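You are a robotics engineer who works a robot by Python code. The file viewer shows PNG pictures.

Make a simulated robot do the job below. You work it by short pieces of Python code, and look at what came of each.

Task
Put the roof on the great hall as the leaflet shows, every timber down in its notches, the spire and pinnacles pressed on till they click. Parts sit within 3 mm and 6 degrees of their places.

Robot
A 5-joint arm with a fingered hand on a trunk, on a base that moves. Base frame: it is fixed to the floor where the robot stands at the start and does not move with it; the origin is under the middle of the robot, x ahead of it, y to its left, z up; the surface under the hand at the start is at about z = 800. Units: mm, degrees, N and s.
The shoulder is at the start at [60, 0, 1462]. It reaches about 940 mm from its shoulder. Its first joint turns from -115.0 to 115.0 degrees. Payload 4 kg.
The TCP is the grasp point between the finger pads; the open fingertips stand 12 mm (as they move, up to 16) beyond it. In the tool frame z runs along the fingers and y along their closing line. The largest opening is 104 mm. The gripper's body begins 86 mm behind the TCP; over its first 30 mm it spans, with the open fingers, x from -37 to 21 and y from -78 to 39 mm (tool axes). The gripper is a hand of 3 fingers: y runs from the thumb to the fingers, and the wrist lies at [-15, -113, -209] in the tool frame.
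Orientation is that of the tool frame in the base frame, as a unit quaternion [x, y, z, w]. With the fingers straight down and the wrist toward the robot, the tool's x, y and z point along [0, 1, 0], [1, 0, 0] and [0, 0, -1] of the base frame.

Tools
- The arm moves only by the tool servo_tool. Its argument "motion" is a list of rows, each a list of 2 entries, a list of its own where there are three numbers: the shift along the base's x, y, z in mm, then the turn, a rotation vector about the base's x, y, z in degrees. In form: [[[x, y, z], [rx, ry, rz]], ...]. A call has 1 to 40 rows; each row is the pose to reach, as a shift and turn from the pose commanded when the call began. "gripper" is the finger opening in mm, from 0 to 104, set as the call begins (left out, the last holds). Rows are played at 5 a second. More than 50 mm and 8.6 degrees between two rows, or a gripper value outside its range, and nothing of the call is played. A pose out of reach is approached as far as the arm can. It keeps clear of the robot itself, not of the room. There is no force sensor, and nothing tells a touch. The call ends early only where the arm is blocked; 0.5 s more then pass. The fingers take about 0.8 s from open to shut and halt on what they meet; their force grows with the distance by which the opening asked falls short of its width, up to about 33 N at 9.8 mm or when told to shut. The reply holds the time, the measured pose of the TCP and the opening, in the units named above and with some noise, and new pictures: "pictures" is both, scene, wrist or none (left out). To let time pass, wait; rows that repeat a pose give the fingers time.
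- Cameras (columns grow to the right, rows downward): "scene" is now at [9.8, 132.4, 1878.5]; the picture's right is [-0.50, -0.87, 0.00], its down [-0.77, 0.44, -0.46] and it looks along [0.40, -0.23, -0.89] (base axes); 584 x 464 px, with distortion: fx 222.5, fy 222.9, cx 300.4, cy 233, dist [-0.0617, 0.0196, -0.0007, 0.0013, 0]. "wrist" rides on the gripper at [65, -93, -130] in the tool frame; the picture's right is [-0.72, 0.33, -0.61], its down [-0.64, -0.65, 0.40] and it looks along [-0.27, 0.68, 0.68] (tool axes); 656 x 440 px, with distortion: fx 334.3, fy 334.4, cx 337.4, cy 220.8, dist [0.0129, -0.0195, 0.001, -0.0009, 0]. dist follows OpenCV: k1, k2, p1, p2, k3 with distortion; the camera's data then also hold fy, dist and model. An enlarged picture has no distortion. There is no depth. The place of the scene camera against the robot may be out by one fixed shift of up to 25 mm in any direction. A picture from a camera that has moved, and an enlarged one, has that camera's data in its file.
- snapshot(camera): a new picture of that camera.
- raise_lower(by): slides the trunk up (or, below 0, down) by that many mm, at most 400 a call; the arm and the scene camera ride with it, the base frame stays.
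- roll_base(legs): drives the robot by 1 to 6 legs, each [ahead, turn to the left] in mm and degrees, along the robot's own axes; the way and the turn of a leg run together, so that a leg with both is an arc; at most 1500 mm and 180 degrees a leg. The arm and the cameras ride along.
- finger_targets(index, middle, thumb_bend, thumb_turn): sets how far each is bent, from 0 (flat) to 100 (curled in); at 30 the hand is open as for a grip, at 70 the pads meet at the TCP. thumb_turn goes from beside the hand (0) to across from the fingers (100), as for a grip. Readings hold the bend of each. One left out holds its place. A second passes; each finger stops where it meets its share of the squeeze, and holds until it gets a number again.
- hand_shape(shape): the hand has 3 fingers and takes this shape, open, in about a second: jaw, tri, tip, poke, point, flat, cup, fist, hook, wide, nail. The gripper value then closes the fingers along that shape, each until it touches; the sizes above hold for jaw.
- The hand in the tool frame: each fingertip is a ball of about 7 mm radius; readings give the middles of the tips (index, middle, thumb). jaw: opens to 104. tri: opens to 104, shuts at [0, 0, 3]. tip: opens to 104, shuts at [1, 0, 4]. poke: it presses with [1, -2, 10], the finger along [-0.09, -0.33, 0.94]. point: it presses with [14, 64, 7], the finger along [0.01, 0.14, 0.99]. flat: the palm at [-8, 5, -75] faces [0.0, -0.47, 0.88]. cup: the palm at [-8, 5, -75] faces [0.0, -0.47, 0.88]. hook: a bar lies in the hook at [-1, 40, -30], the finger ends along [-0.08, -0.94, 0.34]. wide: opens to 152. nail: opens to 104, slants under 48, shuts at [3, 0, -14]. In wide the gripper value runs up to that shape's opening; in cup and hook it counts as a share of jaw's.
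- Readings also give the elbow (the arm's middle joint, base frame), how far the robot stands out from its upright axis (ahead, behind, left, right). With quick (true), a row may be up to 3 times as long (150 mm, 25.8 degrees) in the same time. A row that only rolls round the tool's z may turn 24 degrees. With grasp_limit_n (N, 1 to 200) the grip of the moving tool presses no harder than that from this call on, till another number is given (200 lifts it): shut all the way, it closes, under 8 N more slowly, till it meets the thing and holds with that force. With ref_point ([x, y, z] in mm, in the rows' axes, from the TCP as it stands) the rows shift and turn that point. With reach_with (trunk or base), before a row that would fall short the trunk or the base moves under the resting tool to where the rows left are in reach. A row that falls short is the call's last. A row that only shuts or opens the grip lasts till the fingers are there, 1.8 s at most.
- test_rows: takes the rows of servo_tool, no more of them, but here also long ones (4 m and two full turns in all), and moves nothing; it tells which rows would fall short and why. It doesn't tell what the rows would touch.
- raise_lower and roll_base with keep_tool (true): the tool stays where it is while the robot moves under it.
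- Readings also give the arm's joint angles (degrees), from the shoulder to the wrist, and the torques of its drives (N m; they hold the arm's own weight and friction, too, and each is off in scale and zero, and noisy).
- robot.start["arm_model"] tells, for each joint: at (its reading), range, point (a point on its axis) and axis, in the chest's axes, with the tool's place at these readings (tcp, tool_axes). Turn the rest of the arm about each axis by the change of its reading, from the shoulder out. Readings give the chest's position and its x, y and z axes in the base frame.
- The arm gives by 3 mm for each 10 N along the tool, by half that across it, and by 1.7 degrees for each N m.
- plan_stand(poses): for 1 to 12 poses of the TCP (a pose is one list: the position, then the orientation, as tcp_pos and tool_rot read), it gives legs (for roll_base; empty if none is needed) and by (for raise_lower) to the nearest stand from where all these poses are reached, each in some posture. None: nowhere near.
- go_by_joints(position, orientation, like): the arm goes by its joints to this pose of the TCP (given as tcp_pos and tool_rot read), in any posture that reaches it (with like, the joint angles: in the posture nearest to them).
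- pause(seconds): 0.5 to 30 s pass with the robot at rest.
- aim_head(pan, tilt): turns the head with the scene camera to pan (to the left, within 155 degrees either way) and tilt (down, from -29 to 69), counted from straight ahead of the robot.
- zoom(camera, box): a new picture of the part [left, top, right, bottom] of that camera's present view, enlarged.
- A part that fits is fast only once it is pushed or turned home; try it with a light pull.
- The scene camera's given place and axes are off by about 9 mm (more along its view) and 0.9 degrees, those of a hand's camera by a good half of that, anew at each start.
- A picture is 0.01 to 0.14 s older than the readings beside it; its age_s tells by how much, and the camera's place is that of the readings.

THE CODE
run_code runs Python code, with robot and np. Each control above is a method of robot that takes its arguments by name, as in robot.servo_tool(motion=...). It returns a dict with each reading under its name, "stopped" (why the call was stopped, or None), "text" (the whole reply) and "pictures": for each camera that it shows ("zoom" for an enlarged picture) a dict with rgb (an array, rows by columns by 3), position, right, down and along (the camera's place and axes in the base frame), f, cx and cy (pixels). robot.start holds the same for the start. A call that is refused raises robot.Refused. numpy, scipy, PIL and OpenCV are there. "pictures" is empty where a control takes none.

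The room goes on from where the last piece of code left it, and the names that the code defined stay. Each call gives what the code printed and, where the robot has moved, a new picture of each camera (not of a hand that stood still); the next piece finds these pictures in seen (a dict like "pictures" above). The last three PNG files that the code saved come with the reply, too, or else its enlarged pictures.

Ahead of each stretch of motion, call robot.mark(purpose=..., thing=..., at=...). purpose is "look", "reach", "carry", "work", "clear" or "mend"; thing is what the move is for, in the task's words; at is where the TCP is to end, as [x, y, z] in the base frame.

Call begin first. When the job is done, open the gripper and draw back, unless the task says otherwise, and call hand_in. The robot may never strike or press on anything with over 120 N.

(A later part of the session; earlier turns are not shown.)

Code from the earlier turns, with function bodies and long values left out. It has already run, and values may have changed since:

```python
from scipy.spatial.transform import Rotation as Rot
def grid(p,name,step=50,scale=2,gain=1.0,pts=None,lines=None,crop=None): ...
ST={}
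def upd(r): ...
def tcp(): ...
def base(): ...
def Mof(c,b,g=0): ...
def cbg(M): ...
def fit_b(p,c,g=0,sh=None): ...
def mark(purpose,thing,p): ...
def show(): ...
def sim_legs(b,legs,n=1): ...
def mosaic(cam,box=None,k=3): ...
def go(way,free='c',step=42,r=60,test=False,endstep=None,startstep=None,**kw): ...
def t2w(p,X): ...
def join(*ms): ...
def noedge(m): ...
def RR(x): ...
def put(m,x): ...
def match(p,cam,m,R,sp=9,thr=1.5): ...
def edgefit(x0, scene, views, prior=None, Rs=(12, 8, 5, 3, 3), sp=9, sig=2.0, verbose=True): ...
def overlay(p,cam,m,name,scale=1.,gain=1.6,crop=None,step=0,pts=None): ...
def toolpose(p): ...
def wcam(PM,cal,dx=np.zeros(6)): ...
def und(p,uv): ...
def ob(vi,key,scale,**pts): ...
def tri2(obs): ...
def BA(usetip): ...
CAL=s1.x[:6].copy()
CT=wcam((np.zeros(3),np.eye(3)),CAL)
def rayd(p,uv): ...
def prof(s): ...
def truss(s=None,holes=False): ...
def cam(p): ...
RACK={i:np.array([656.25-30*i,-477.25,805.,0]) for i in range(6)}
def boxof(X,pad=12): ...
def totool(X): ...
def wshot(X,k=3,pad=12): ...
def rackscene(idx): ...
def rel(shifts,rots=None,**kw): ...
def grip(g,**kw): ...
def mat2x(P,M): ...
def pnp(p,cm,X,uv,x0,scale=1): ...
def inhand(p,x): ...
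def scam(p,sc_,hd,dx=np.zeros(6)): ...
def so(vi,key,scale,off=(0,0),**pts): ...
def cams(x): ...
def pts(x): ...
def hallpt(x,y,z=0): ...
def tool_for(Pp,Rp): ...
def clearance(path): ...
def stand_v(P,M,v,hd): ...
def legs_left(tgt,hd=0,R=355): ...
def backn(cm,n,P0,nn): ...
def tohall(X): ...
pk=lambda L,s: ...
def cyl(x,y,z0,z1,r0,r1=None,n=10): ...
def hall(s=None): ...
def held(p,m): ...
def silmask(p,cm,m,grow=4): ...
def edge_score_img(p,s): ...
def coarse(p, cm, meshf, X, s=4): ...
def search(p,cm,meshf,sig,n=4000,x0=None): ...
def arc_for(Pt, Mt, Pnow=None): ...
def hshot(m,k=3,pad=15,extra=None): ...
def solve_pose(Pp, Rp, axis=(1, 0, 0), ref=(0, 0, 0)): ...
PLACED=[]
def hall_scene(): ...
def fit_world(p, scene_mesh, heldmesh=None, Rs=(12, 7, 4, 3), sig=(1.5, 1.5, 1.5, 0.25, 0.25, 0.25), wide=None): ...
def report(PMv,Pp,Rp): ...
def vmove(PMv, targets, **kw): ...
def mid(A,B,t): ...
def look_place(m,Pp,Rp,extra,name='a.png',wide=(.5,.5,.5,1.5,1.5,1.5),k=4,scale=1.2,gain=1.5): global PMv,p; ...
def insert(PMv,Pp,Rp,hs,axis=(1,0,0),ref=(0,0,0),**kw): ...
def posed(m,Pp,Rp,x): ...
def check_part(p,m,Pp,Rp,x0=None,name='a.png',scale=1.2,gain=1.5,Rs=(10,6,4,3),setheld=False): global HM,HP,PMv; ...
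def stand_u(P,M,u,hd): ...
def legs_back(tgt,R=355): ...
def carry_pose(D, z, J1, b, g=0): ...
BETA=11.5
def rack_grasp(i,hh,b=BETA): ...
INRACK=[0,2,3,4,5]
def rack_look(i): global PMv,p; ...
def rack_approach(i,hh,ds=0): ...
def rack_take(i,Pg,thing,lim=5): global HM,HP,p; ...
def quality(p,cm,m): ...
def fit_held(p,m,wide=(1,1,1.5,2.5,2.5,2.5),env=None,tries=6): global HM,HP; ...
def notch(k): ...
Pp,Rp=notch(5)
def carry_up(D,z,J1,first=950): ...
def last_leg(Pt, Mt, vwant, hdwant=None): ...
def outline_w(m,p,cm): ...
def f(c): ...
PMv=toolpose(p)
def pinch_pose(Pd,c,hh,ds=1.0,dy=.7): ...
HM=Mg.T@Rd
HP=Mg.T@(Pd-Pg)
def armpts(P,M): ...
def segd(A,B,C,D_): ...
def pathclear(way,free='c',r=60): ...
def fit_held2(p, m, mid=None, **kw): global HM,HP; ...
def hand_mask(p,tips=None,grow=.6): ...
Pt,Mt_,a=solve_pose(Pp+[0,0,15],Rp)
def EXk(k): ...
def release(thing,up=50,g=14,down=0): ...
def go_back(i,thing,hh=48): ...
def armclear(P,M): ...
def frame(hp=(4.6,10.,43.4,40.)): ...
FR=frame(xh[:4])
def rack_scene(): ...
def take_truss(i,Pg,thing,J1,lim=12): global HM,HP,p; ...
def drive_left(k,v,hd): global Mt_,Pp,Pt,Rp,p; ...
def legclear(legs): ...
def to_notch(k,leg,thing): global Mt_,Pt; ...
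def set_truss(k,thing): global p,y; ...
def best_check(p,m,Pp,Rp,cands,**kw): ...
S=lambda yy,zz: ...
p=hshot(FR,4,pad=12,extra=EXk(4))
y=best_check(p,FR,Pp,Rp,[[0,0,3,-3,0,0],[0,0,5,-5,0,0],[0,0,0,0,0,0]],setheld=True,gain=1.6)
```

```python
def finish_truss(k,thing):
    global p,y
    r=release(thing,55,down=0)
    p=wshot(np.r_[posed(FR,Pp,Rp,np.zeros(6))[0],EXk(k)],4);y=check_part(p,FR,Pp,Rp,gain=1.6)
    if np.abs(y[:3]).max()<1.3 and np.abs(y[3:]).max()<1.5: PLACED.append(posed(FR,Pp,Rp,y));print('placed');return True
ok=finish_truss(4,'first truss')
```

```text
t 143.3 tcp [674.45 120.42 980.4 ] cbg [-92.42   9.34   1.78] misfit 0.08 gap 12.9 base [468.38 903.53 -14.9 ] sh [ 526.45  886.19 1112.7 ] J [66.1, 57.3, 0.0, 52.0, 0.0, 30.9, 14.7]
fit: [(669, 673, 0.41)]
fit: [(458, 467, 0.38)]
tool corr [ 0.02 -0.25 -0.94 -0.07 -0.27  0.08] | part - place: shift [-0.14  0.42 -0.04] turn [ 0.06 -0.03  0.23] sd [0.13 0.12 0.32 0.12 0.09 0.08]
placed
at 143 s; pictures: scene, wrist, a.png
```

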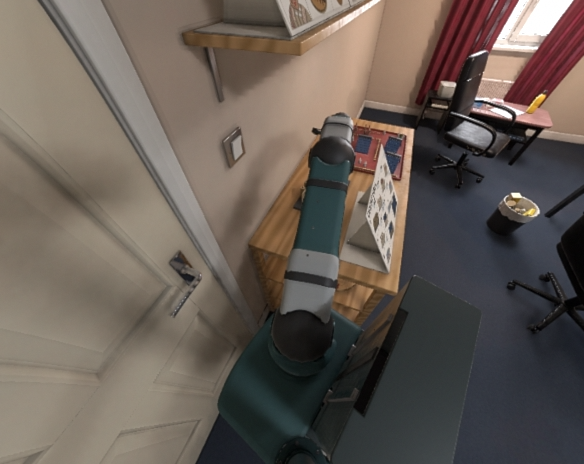

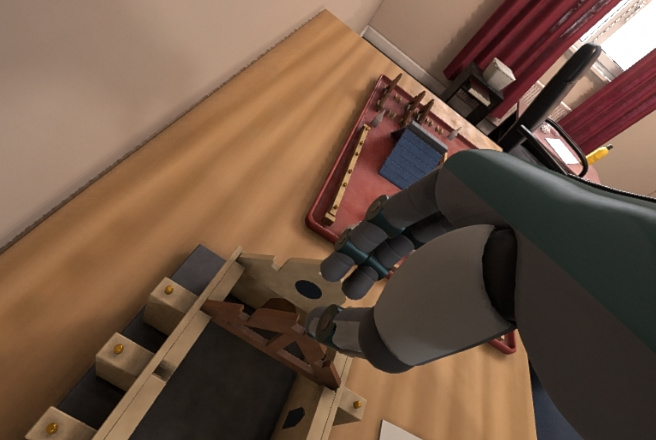

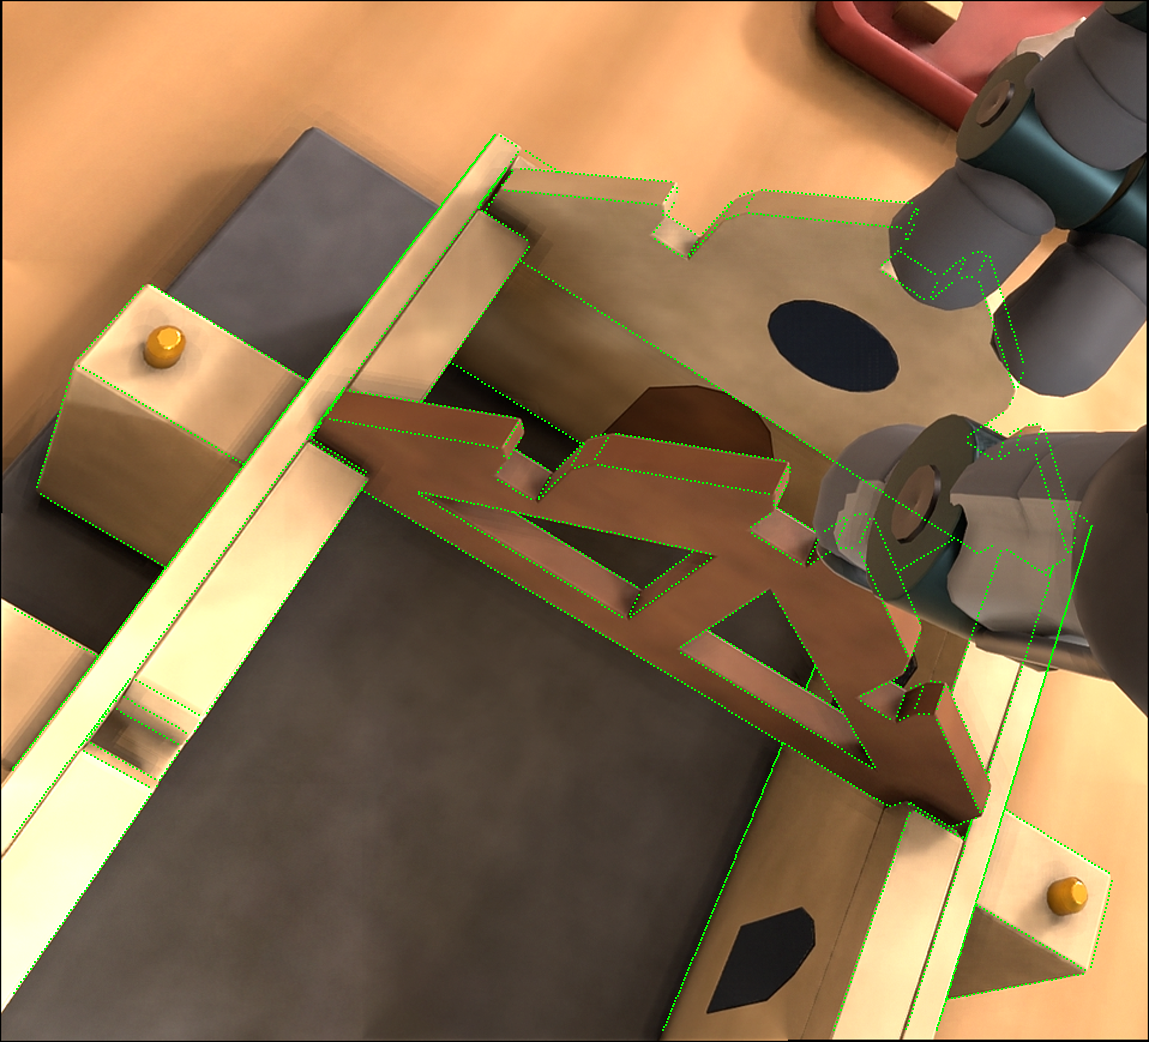

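```python
def go_back(i,thing,hh=48,du=0):
    Pg,Mg=rack_grasp(i,hh);tgt,D=stand_u(Pg,Mg,-42,90);legs=legs_back(tgt);print(legs,'clear',clearance(sim_legs(base(),legs,20)))
    P,M=tcp();Pc,Mc=carry_pose(min(D,560),1112,np.clip(ST['joint angles'][0]+4,70,80),BETA)
    way=[[*Pc,*cbg(Mc)]]
    if Pc[0]<600: way=[[min(P[0],650),P[1]+(Pc[1]-P[1])*.75,1112,*cbg(Mc)]]+way
    cl=pathclear(way);print(Pc,'arm clear',cl)
    if min(cl)<15: return None
    mark('reach',thing,Pg)
    r=go(way,free='c',step=48,gripper=12);cl=legclear(legs[:2]);print('leg clear',cl)
    if min(cl)<15: return None
    r=upd(robot.roll_base(legs=legs));show()
    if r['stopped']: return None
    return rack_approach(i,hh)
def rack_look(i):
    global p,PMv
    p=wshot(put(FR,RACK[i])[0],4,pad=15);PMv=fit_world(p,rack_scene(),Rs=(14,8,4,3),sig=(1.5,1.5,1.5,.1,.1,.1));overlay(p,wcam(PMv,CAL),rack_scene(),'a.png',1.2,gain=2)
res=go_back(3,'second truss')
```

```text
[[-157.142, 14.9], [-557.633, 90.0], [-1293.665, 0.0]] clear 42.52924981404476
[ 607.37  254.89 1112.  ] arm clear [109  62]
t 145.0 tcp [ 607.51  255.13 1114.  ] cbg [-99.82  11.66   0.09] misfit 0.22 gap 11.1 base [468.38 903.53 -14.9 ] sh [ 526.52  886.32 1112.69] J [70.3, 23.1, 0.0, 88.2, 0.0, 30.2, 18.8]
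leg clear [112  61]
t 156.1 tcp [ 541.83 -427.03 1112.9 ] cbg [ 4.5  11.65 -0.06] misfit 0.21 gap 11.1 base [ -47.69 -718.99   89.9 ] sh [ -51.5  -662.64 1113.22] J [70.2, 23.3, 0.0, 88.0, 0.0, 30.3, 18.8]
t 158.0 tcp [ 566.14 -477.68  891.3 ] cbg [ 0.24 11.04 -0.09] misfit 0.17 gap 11.1 base [ -47.72 -718.9    89.9 ] sh [ -51.4  -662.21 1113.2 ] J [75.2, 42.8, 0.0, 95.9, 0.0, 3.1, 18.1]
fit: [(207, 378, 0.58)]
tool corr [-2.75  1.57  3.23  0.05  0.01 -0.12] sd [0.24 0.15 0.41 0.09 0.09 0.07]
off [-2.07  1.39 38.31] [ 0.02 11.1  -0.27]
at 158 s; pictures: scene, wrist, a.png
```

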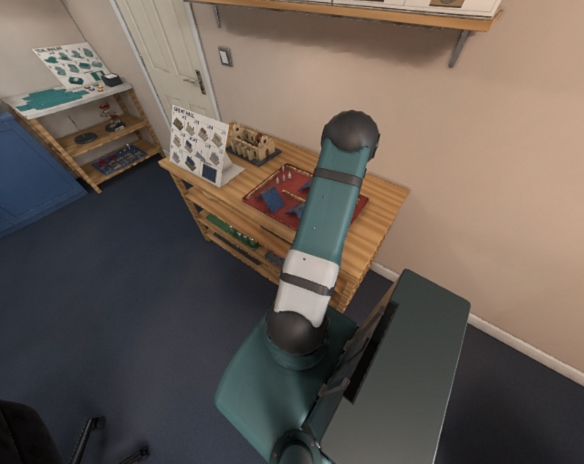

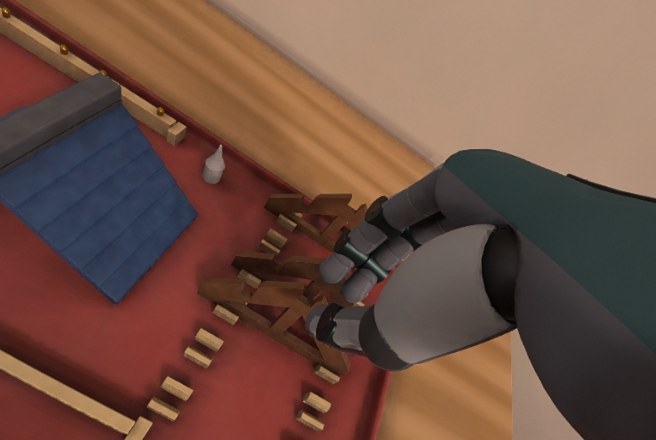

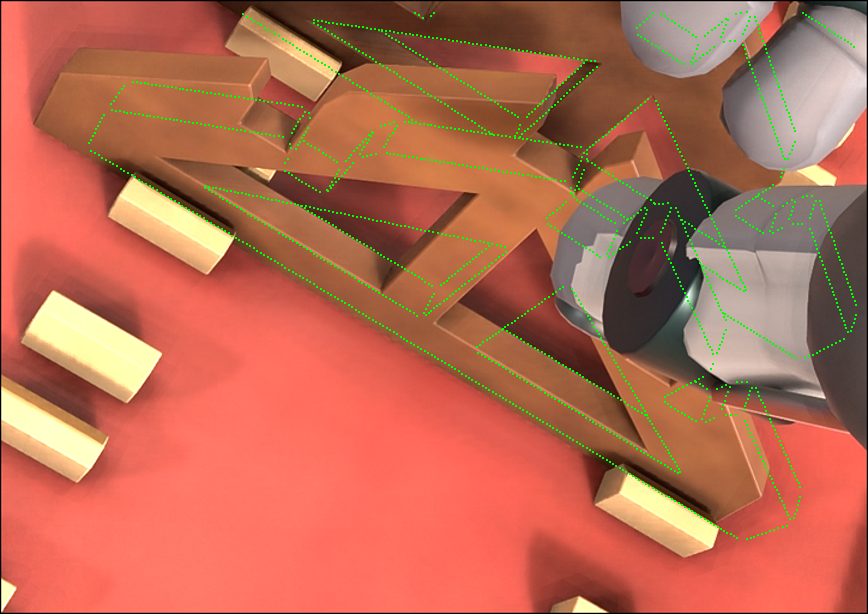

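```python
p=mosaic('wrist',[170,170,400,400],4);p['mask']=hand_mask(p);cm=cam(p);I3=np.eye(3)
x4,s=search(p,cm,lambda x:posed(FR,RACK[3][:3],I3,np.r_[x[0],x[1],0,0,x[2],x[3]]),[.5,4,4,.5],x0=[0,6,5,0]);print(x4,s)
def mk(x): return [posed(FR,RACK[i][:3],I3,np.r_[x[4*j],x[4*j+1],abs(x[4*j+2])*.04,0,x[4*j+2],x[4*j+3]]) for j,i in enumerate((3,2,0))]
x0=np.r_[x4,np.zeros(8),np.zeros(3)];PM_=toolpose(p)
x,sd=edgefit(x0,lambda x:join(*mk(x)),[(p,lambda x:wcam(PM_,CAL,np.r_[x[12:],0,0,0]))],prior=lambda x:np.r_[x[12:]/.6,x[[0,4,8]]/.6,(x-x0)[:12]/5],Rs=(14,8,4,3))
print(x[:12].reshape(3,4),x[12:],sd)
overlay(p,wcam(PM_,CAL,np.r_[x[12:],0,0,0]),join(*mk(x)),'a.png',1.3,gain=2.2)
```

```text
[0.52 5.9  6.29 0.3 ] 2.6460481893833045
fit: [(679, 821, 0.3)]
[[ 0.03  5.97  6.3   0.29]
 [ 0.21 -0.63  0.12  0.18]
 [-0.01 -0.7   1.35 -1.24]] [-0.22  0.02 -0.12] [0.31 0.59 0.1  0.06 0.33 0.59 0.19 0.2  0.33 0.61 0.34 0.26 0.32 0.59 0.24]
at 158 s; pictures: a.png
```

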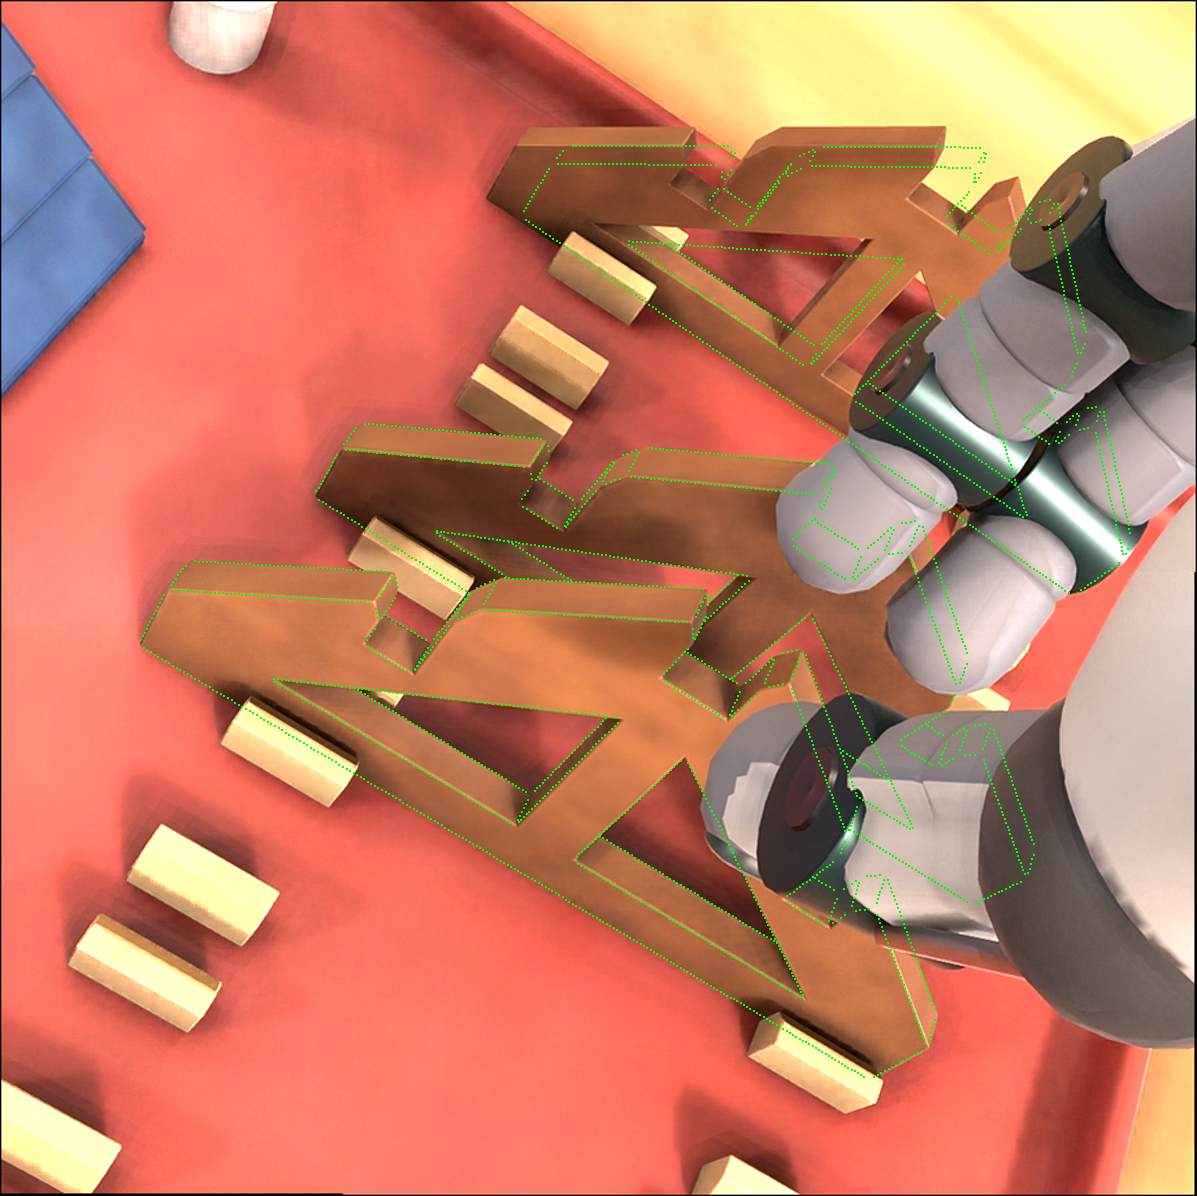

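```python
PMv=(PM_[0]+x[12:],PM_[1]);vc=RACK[3][1]+x[1]
def gp(u,hh,g,vc=vc):
    P=np.array([u,vc+1.2,805+hh+2.8]);return P,Mof(0,fit_b(P,0,g),g)
T_=[gp(571,77,3),gp(571,69,4),gp(570.3,61,4),gp(568.6,53,4),gp(567.6,48,4)];print(PMv[0],T_[-1][0],cbg(T_[-1][1]))
r=vmove(PMv,[mid(PMv,T_[0],.7)]+T_)
p=mosaic('wrist',[190,200,400,400],4);p['mask']=hand_mask(p);grid(p,'a.png',step=0,scale=1.2,gain=2.2)
```

```text
[ 566.71 -477.56  890.78] [ 567.6  -470.08  855.8 ] [ 0.   12.67  4.  ]
t 159.7 tcp [ 570.7  -470.91  870.7 ] cbg [ 0.52 12.68  6.56] misfit -0.04 gap 13.0 base [ -47.75 -718.8    90.  ] sh [ -52.43 -662.38 1112.71] J [74.8, 45.6, 0.0, 98.9, 0.0, -9.6, 18.0]
at 160 s; pictures: scene, wrist, a.png
```

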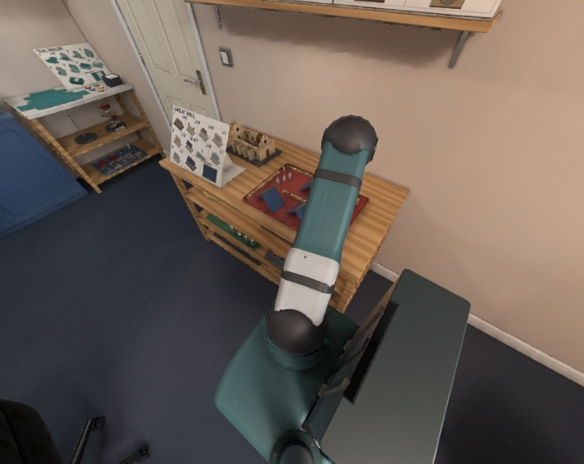

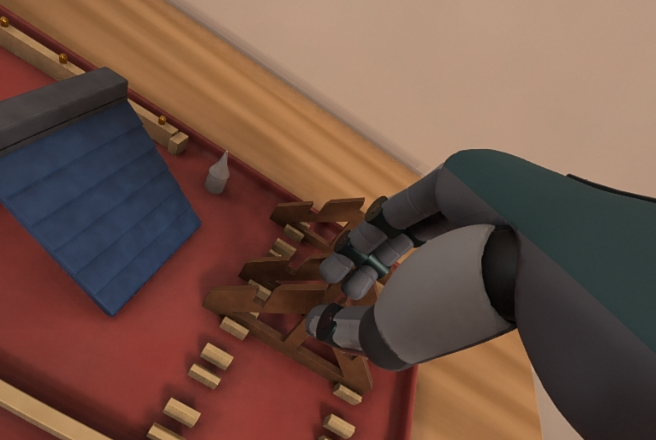

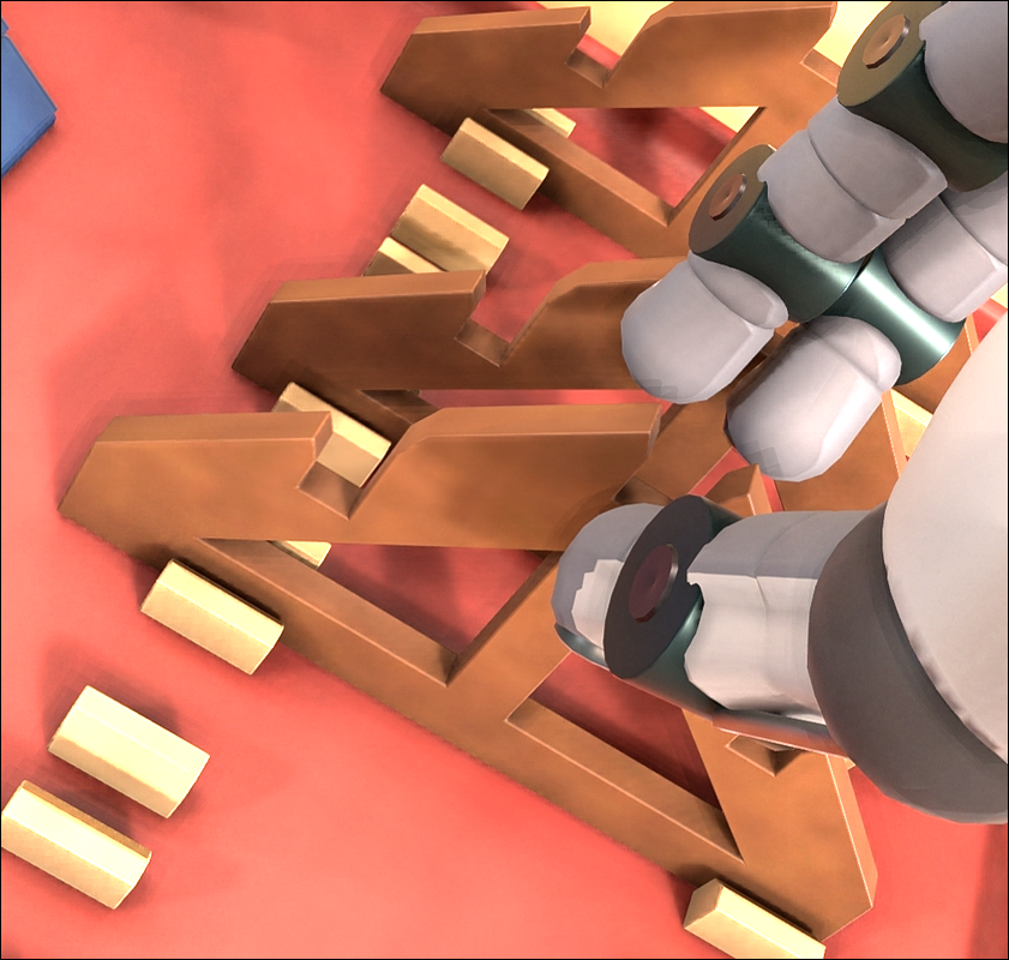

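```python
print(ST['fingertips'],ST['bend'],ST['joint torques'],r['text'][:200])
cm=cam(p);PM_=toolpose(p);xs=[]
for i,c0 in((3,[0,6,0,0]),(2,[0,-.6,0,0])):
    xi,s=search(p,cm,lambda x:posed(FR,RACK[i][:3],I3,np.r_[x[0],x[1],0,0,x[2],x[3]]),[.7,3,5,.5],x0=c0);print(xi,s);xs+=list(xi)
def mk(x): return [posed(FR,RACK[i][:3],I3,np.r_[x[4*j],x[4*j+1],abs(x[4*j+2])*.04,0,x[4*j+2],x[4*j+3]]) for j,i in enumerate((3,2))]
x0=np.r_[xs,np.zeros(3)]
x,sd=edgefit(x0,lambda x:join(*mk(x)),[(p,lambda x:wcam(PM_,CAL,np.r_[x[8:],0,0,0]))],prior=lambda x:np.r_[x[8:]/.6,x[[0,4]]/.6,(x-x0)[:8]/5],Rs=(14,8,4,3))
print(x[:8].reshape(2,4),x[8:]);tips=np.array(ST['fingertips'])@PM_[1].T+PM_[0]+x[8:];print('tips',tips)
for m in mk(x): print('horns',m[0][[2,19,24,41]])
overlay(p,wcam(PM_,CAL,np.r_[x[8:],0,0,0]),join(*mk(x)),'a.png',1.2,gain=2.2)
```

```text
[[6.5, 13.1, 4.0], [-9.8, 14.3, 3.0], [-0.1, -13.7, 2.1]] [65.0, 65.0, 66.0, 100.0] [4.54, -0.73, -0.19, 6.67, -0.03, 3.22, -0.35] t: 159.7
tcp_pos: [424.1, -606.3, 870.7]
tool_rot: [0.783, 0.609, 0.122, -0.022]
finger_gap: 13.0
shape: jaw
bend: [65.0, 65.0, 66.0, 100.0]
fingertips: [[6.5, 13.1, 4.0], [-9.8, 14.3, 3.0], [-0.1, -1
[-0.72  6.34  6.25  0.3 ] 2.705496064576632
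[-0.41 -0.72  6.14  0.5 ] 1.8065624826916167
fit: [(579, 609, 0.3)]
[[-0.26  6.27  6.33  0.27]
 [-0.05 -0.81  6.5   0.33]] [0.29 0.   0.58]
tips [[ 584.8  -463.48  869.73]
 [ 586.45 -479.58  867.28]
 [ 558.2  -470.6   867.05]]
horns [[ 570.78 -464.77  870.54]
 [ 570.84 -477.17  870.54]
 [ 575.57 -464.75  870.01]
 [ 575.63 -477.14  870.01]]
horns [[ 601.18 -471.86  870.53]
 [ 601.25 -484.25  870.53]
 [ 605.97 -471.83  869.99]
 [ 606.04 -484.22  869.99]]
at 160 s; pictures: a.png
```

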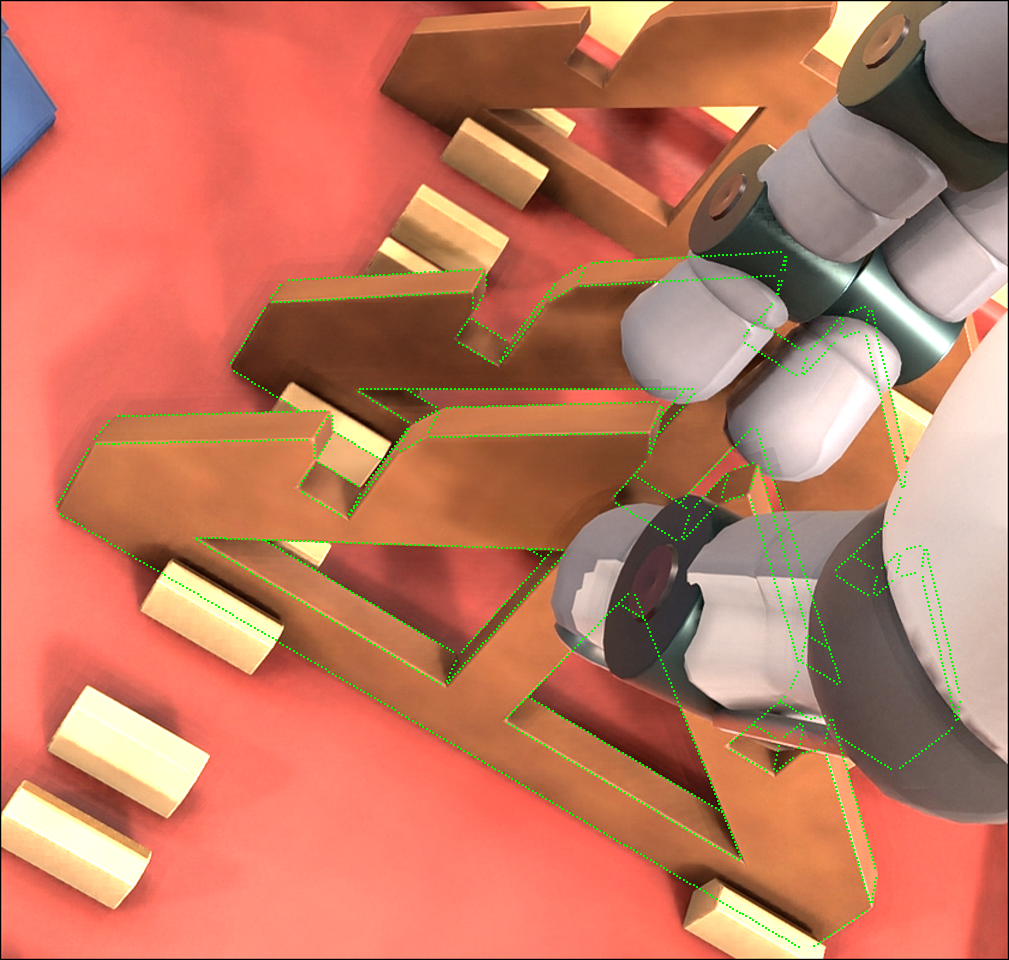

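```python
mark('mend','second truss',[562,-470,856])
Pc=T_[-1][0];Mc=T_[-1][1]
def from_cmd(Pc,Mc,targets,**kw): return vmove((Pc,Mc),targets,**kw)
Tn=[gp(567.6,58,4),gp(567,64.5,4),gp(562,64.5,4),gp(562,61,4),gp(562,56,4)]
r=from_cmd(Pc,Mc,Tn);print(Tn[-1][0],ST['joint torques'],ST['fingertips'])
p=mosaic('wrist',[190,200,400,400],4);p['mask']=hand_mask(p);grid(p,'a.png',step=0,scale=1.2,gain=2.2)
```

```text
t 161.3 tcp [ 560.95 -469.05  864.5 ] cbg [-0.03 12.87  4.17] misfit -0.28 gap 10.6 base [ -47.72 -718.9    89.9 ] sh [ -49.46 -663.22 1113.1 ] J [74.5, 45.3, 0.0, 99.7, 0.0, -7.7, 19.1]
[ 562.   -470.08  863.8 ] [1.13, -15.96, -0.13, -5.6, -0.03, -0.51, -0.18] [[6.5, 13.1, 4.0], [-11.1, 12.1, 3.5], [-0.1, -13.7, 2.1]]
at 161 s; pictures: scene, wrist, a.png
```

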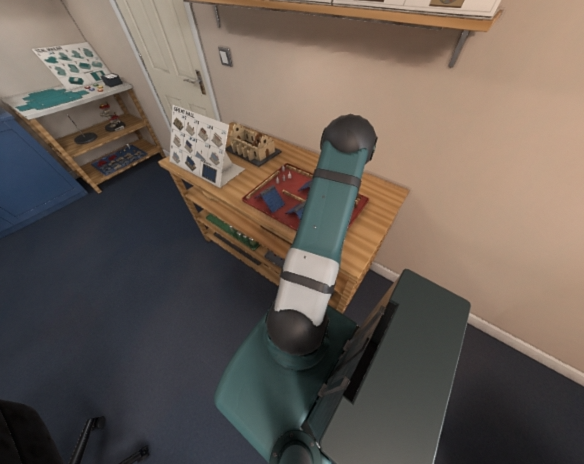

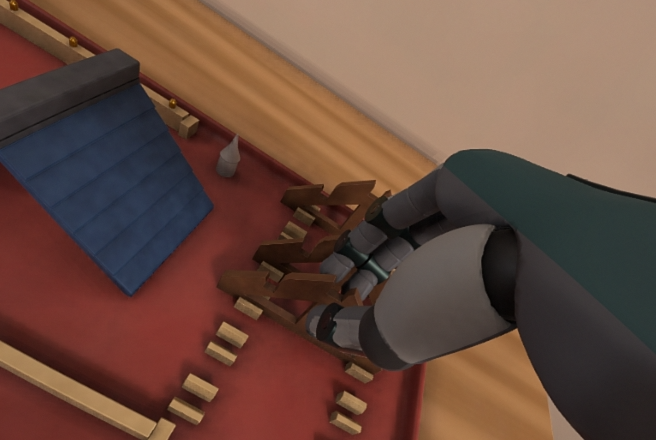

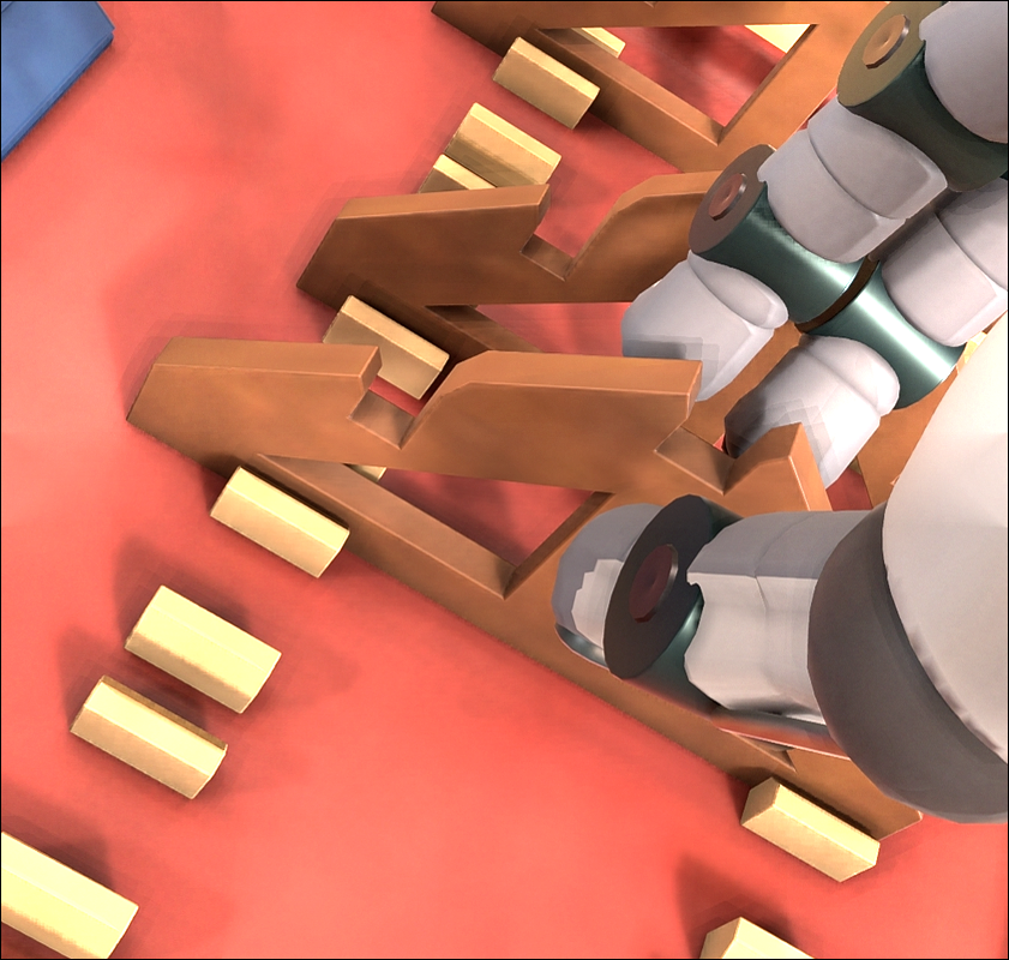

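```python
r=rel([[0,0,-4],[0,0,-8]]);print(ST['joint torques'],ST['fingertips'])
p=mosaic('wrist',[190,200,400,400],4);p['mask']=hand_mask(p);cm=cam(p);PM_=toolpose(p);xs=[]
for i,c0 in((3,[0,6,0,0]),(2,[0,-.6,6,0])):
    xi,s=search(p,cm,lambda x:posed(FR,RACK[i][:3],I3,np.r_[x[0],x[1],0,0,x[2],x[3]]),[.7,2,3,.5],x0=c0);xs+=list(xi)
x0=np.r_[xs,np.zeros(3)]
x,sd=edgefit(x0,lambda x:join(*mk(x)),[(p,lambda x:wcam(PM_,CAL,np.r_[x[8:],0,0,0]))],prior=lambda x:np.r_[x[8:]/.6,x[[0,4]]/.6,(x-x0)[:8]/5],Rs=(14,8,4,3))
print(x[:8].reshape(2,4),x[8:]);tips=np.array(ST['fingertips'])@PM_[1].T+PM_[0]+x[8:];print('tips in truss',tips-RACK[3][:3]-[x[0],x[1],0])
overlay(p,wcam(PM_,CAL,np.r_[x[8:],0,0,0]),join(*mk(x)),'a.png',1.2,gain=2.2)
```

```text
t 162.0 tcp [ 562.73 -469.49  856.2 ] cbg [-0.03 12.87  4.17] misfit -0.16 gap 10.6 base [ -47.72 -718.9    89.9 ] sh [ -49.58 -663.16 1113.09] J [74.5, 46.3, 0.0, 99.4, 0.0, -8.5, 19.1]
[1.14, -15.99, -0.13, -5.4, -0.02, -0.58, -0.2] [[6.5, 13.1, 4.0], [-11.1, 12.1, 3.5], [-0.1, -13.7, 2.1]]
fit: [(480, 493, 0.31)]
[[-0.14  6.56 -0.61  0.06]
 [-0.02 -1.49  8.    0.39]] [0.15 0.   0.62]
tips in truss [[  9.54   8.29  49.71]
 [  8.78  -8.98  46.21]
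 [-17.22   1.43  48.18]]
at 162 s; pictures: scene, wrist, a.png
```

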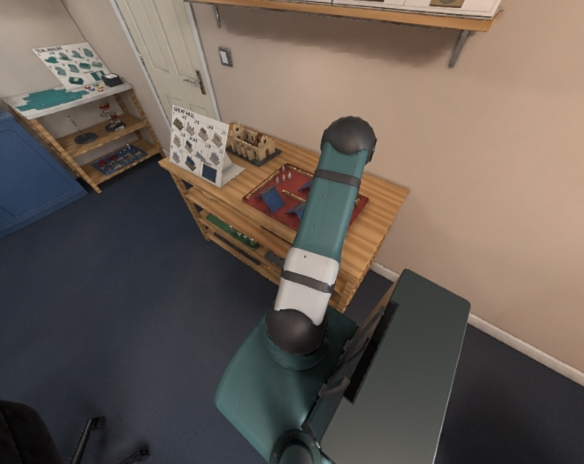

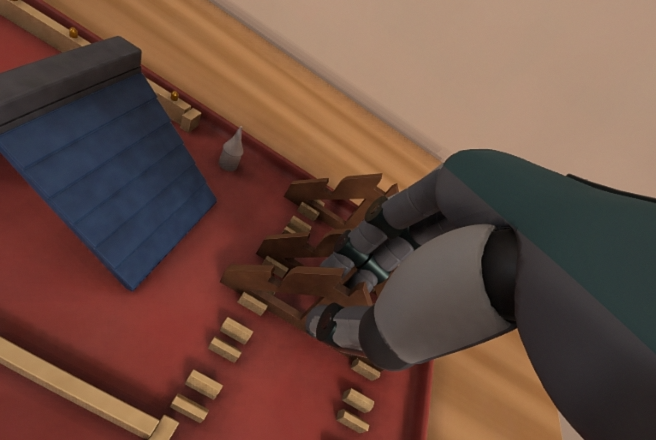

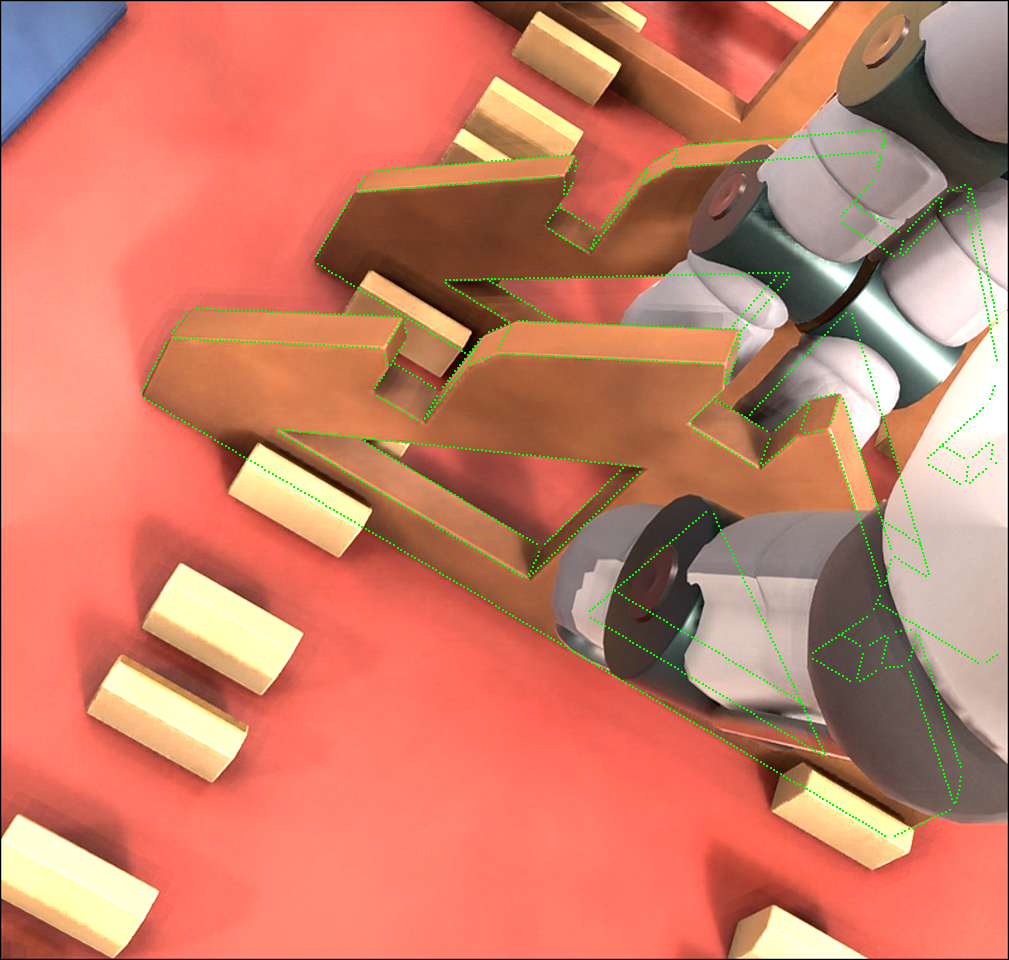

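```python
def close_and_lift(i,Pw,Rw,PMnow,thing,J1,lim=12):
    global HP,HM,p
    r=grip(0,grasp_limit_n=lim)
    P,M=PMnow;HM=M.T@Rw;HP=M.T@(Pw-P);INRACK.remove(i)
    p=hshot(FR,4,pad=15);q=fit_held(p,FR)
    if q<.5: overlay(p,CT,(FR[0]@HM.T+HP,*FR[1:]),'a.png',1.2,gain=2);return
    mark('carry',thing,hallpt(0,0,40))
    P,M=tcp();c,b,g=cbg(M);Pc,Mc=carry_pose(490,1145,J1,b,0)
    r=go([[P[0],P[1],960,c,b,g],[*Pc,*cbg(Mc)]],free='c',r=40,step=48,startstep=6)
    p=hshot(FR,4,pad=15);q=fit_held(p,FR);overlay(p,CT,(FR[0]@HM.T+HP,*FR[1:]),'a.png',1.2,gain=2)
    print('tool angles for an upright part',cbg(HM.T));return q
q=close_and_lift(3,RACK[3][:3]+[0,x[1],0],RR([0,0,0,0,0,-4.3]),(PM_[0]+x[8:],PM_[1]),'second truss',68)
```

```text
t 162.9 tcp [ 562.73 -469.49  856.4 ] cbg [-0.03 12.87  4.17] misfit -0.17 gap 0.0 base [ -47.72 -718.9    89.9 ] sh [ -49.65 -663.28 1113.1 ] J [74.5, 46.3, 0.0, 99.4, 0.0, -8.6, 19.1]
[[6.6, 6.7, 4.4], [-11.4, 7.1, 4.6], [-0.7, -9.0, 2.8]] [70.0, 69.0, 70.0, 100.0]
in hand: q 0.71 change [-1.43 -0.37  0.46 -0.17 -2.12  0.11] sd [0.19 0.08 0.31 0.12 0.1  0.08] HP [-12.86   0.55  49.23] tips [[8.1, 8.8, 47.8], [8.3, -8.7, 43.5], [-7.6, 1.4, 48.3]]
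t 164.9 tcp [ 510.68 -410.14 1144.4 ] cbg [ 5.2  13.05  0.13] misfit 0.03 gap 0.0 base [ -47.72 -718.9    89.9 ] sh [ -49.77 -663.21 1113.09] J [67.9, 17.8, 0.0, 91.0, 0.0, 32.1, 20.9]
in hand: q 0.74 change [ 1.67 -0.2   0.24  1.24  6.15 -3.86] sd [0.12 0.06 0.18 0.08 0.08 0.06] HP [-11.68  -3.04  49.  ] tips [[7.9, 8.4, 48.0], [7.7, -8.9, 43.4], [-6.9, 2.2, 47.5]]
tool angles for an upright part [ 3.77 11.6   3.78]
at 165 s; pictures: scene, wrist, a.png
```

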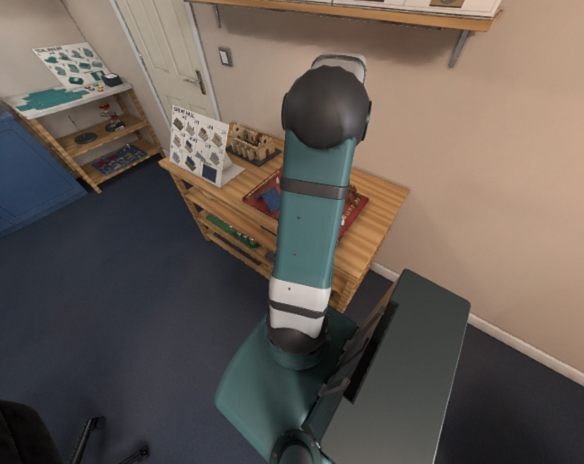

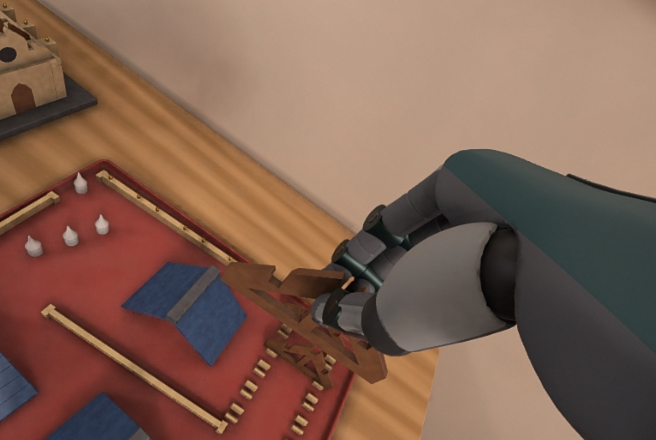

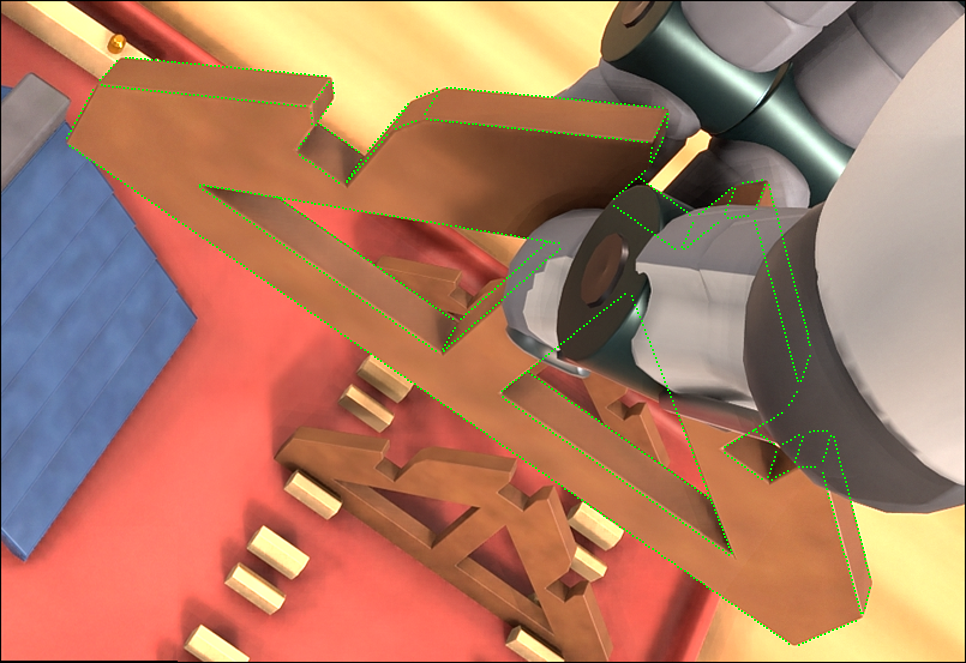

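```python
def Rx(a): return Rot.from_rotvec([np.radians(a),0,0]).as_matrix()
def drive_left(k,v,hd,roll=-1.9):
    global Pp,Rp,Pt,Mt_,p
    Pp,Rp=notch(k);Pt,Mt_=tool_for(Pp,Rp@Rx(roll));tgt,D=stand_v(Pt,Mt_,v,hd);legs=legs_left(tgt,hd,R=360);print(legs,'D',D,'clear',clearance(sim_legs(base(),legs,20)),legclear(legs[:2]))
    r=upd(robot.roll_base(legs=legs[:2]));show()
    p=hshot(FR,4,pad=15);fit_held(p,FR);overlay(p,CT,(FR[0]@HM.T+HP,*FR[1:]),'b.png',1.2,gain=2)
    Pt,Mt_=tool_for(Pp,Rp@Rx(roll));print(Pt,cbg(Mt_));return last_leg(Pt,Mt_,v)
def to_notch(k,leg,thing):
    global Pt,Mt_
    cl=legclear([leg]);print('leg clear',cl)
    if min(cl)<18: return
    Pt,Mt_=tool_for(Pp,Rp);mark('carry',thing,Pt)
    r=upd(robot.roll_base(legs=[leg]));show()
    Pt,Mt_,a=solve_pose(Pp+[0,0,16],Rp);print(Pt,cbg(Mt_),'rest',a);P,M=tcp()
    way=[[Pt[0],Pt[1],1060,*cbg(Mt_)],[*Pt,*cbg(Mt_)]]
    if P[0]<580: way=[[630,P[1]-30,P[2]-10,*cbg(Mt_)]]+way
    cl=pathclear(way,r=45);print('arm clear',cl)
    if min(cl)<15: return
    r=go(way,r=45,step=46,endstep=8)
    return look_place(FR,Pp,Rp,EXk(k),gain=1.8)
leg=drive_left(3,912,-10)
if abs(leg[1])<25: d=to_notch(3,leg,'second truss')
```

```text
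[[1281.042, 0.0], [564.858, -89.9], [109.292, -10.0]] D 628.0801882349791 clear 50.99999665403334 [71 72]
t 175.7 tcp [ 629.33  361.32 1144.2 ] cbg [-85.04  13.05   0.18] misfit -0.13 gap 0.0 base [318.52 924.13  -0.6 ] sh [ 377.07  923.22 1111.  ] J [67.8, 17.8, 0.0, 91.1, 0.0, 32.1, 21.0]
in hand: q 0.72 change [-0.35 -0.31  0.38  0.28 -1.73  2.51] sd [0.16 0.05 0.19 0.08 0.09 0.06] HP [-11.73  -1.85  48.67] tips [[7.1, 7.1, 48.9], [5.9, -9.3, 44.0], [-7.9, 1.4, 46.3]]
[677.14 164.11 923.78] [-91.22   9.49   2.  ]
leg [137.913, -8.903] ends [455.76 912.    -9.5 ] D 627.189867411269 clear 51.000120893394296
leg clear [148  32]
t 177.6 tcp [ 677.97  306.42 1144.3 ] cbg [-93.76  13.18   0.09] misfit 0.23 gap 0.0 base [457.12 908.19  -9.5 ] sh [ 514.83  900.1  1112.81] J [67.9, 17.9, 0.0, 90.9, 0.0, 32.1, 21.0]
[677.12 164.11 939.78] [-91.22   9.52   2.  ] rest -1.871918281289209
arm clear [118  35]
t 179.5 tcp [676.01 163.81 938.8 ] cbg [-91.4    9.68   1.93] misfit 0.18 gap 0.0 base [457.12 908.19  -9.5 ] sh [ 515.1   899.86 1112.79] J [70.1, 54.3, 0.0, 65.0, 0.0, 20.8, 15.0]
in hand: q 0.73 change [ 0.07 -0.04  0.09  0.26  0.08  0.4 ] sd [0.14 0.06 0.2  0.08 0.08 0.06] HP [-11.55  -1.82  48.62] tips [[6.1, 8.0, 48.1], [5.7, -9.3, 44.0], [-8.0, 1.5, 46.2]]
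fit: [(888, 906, 0.49)]
tool corr [ 0.24  0.11  0.75 -0.01 -0.2   0.04] sd [0.04 0.07 0.06 0.05 0.04 0.02]
part - place (part axes): shift [ 0.57  0.22 16.35] turn [-1.37  0.19  0.22]
at 179 s; pictures: scene, wrist, b.png, a.png
```

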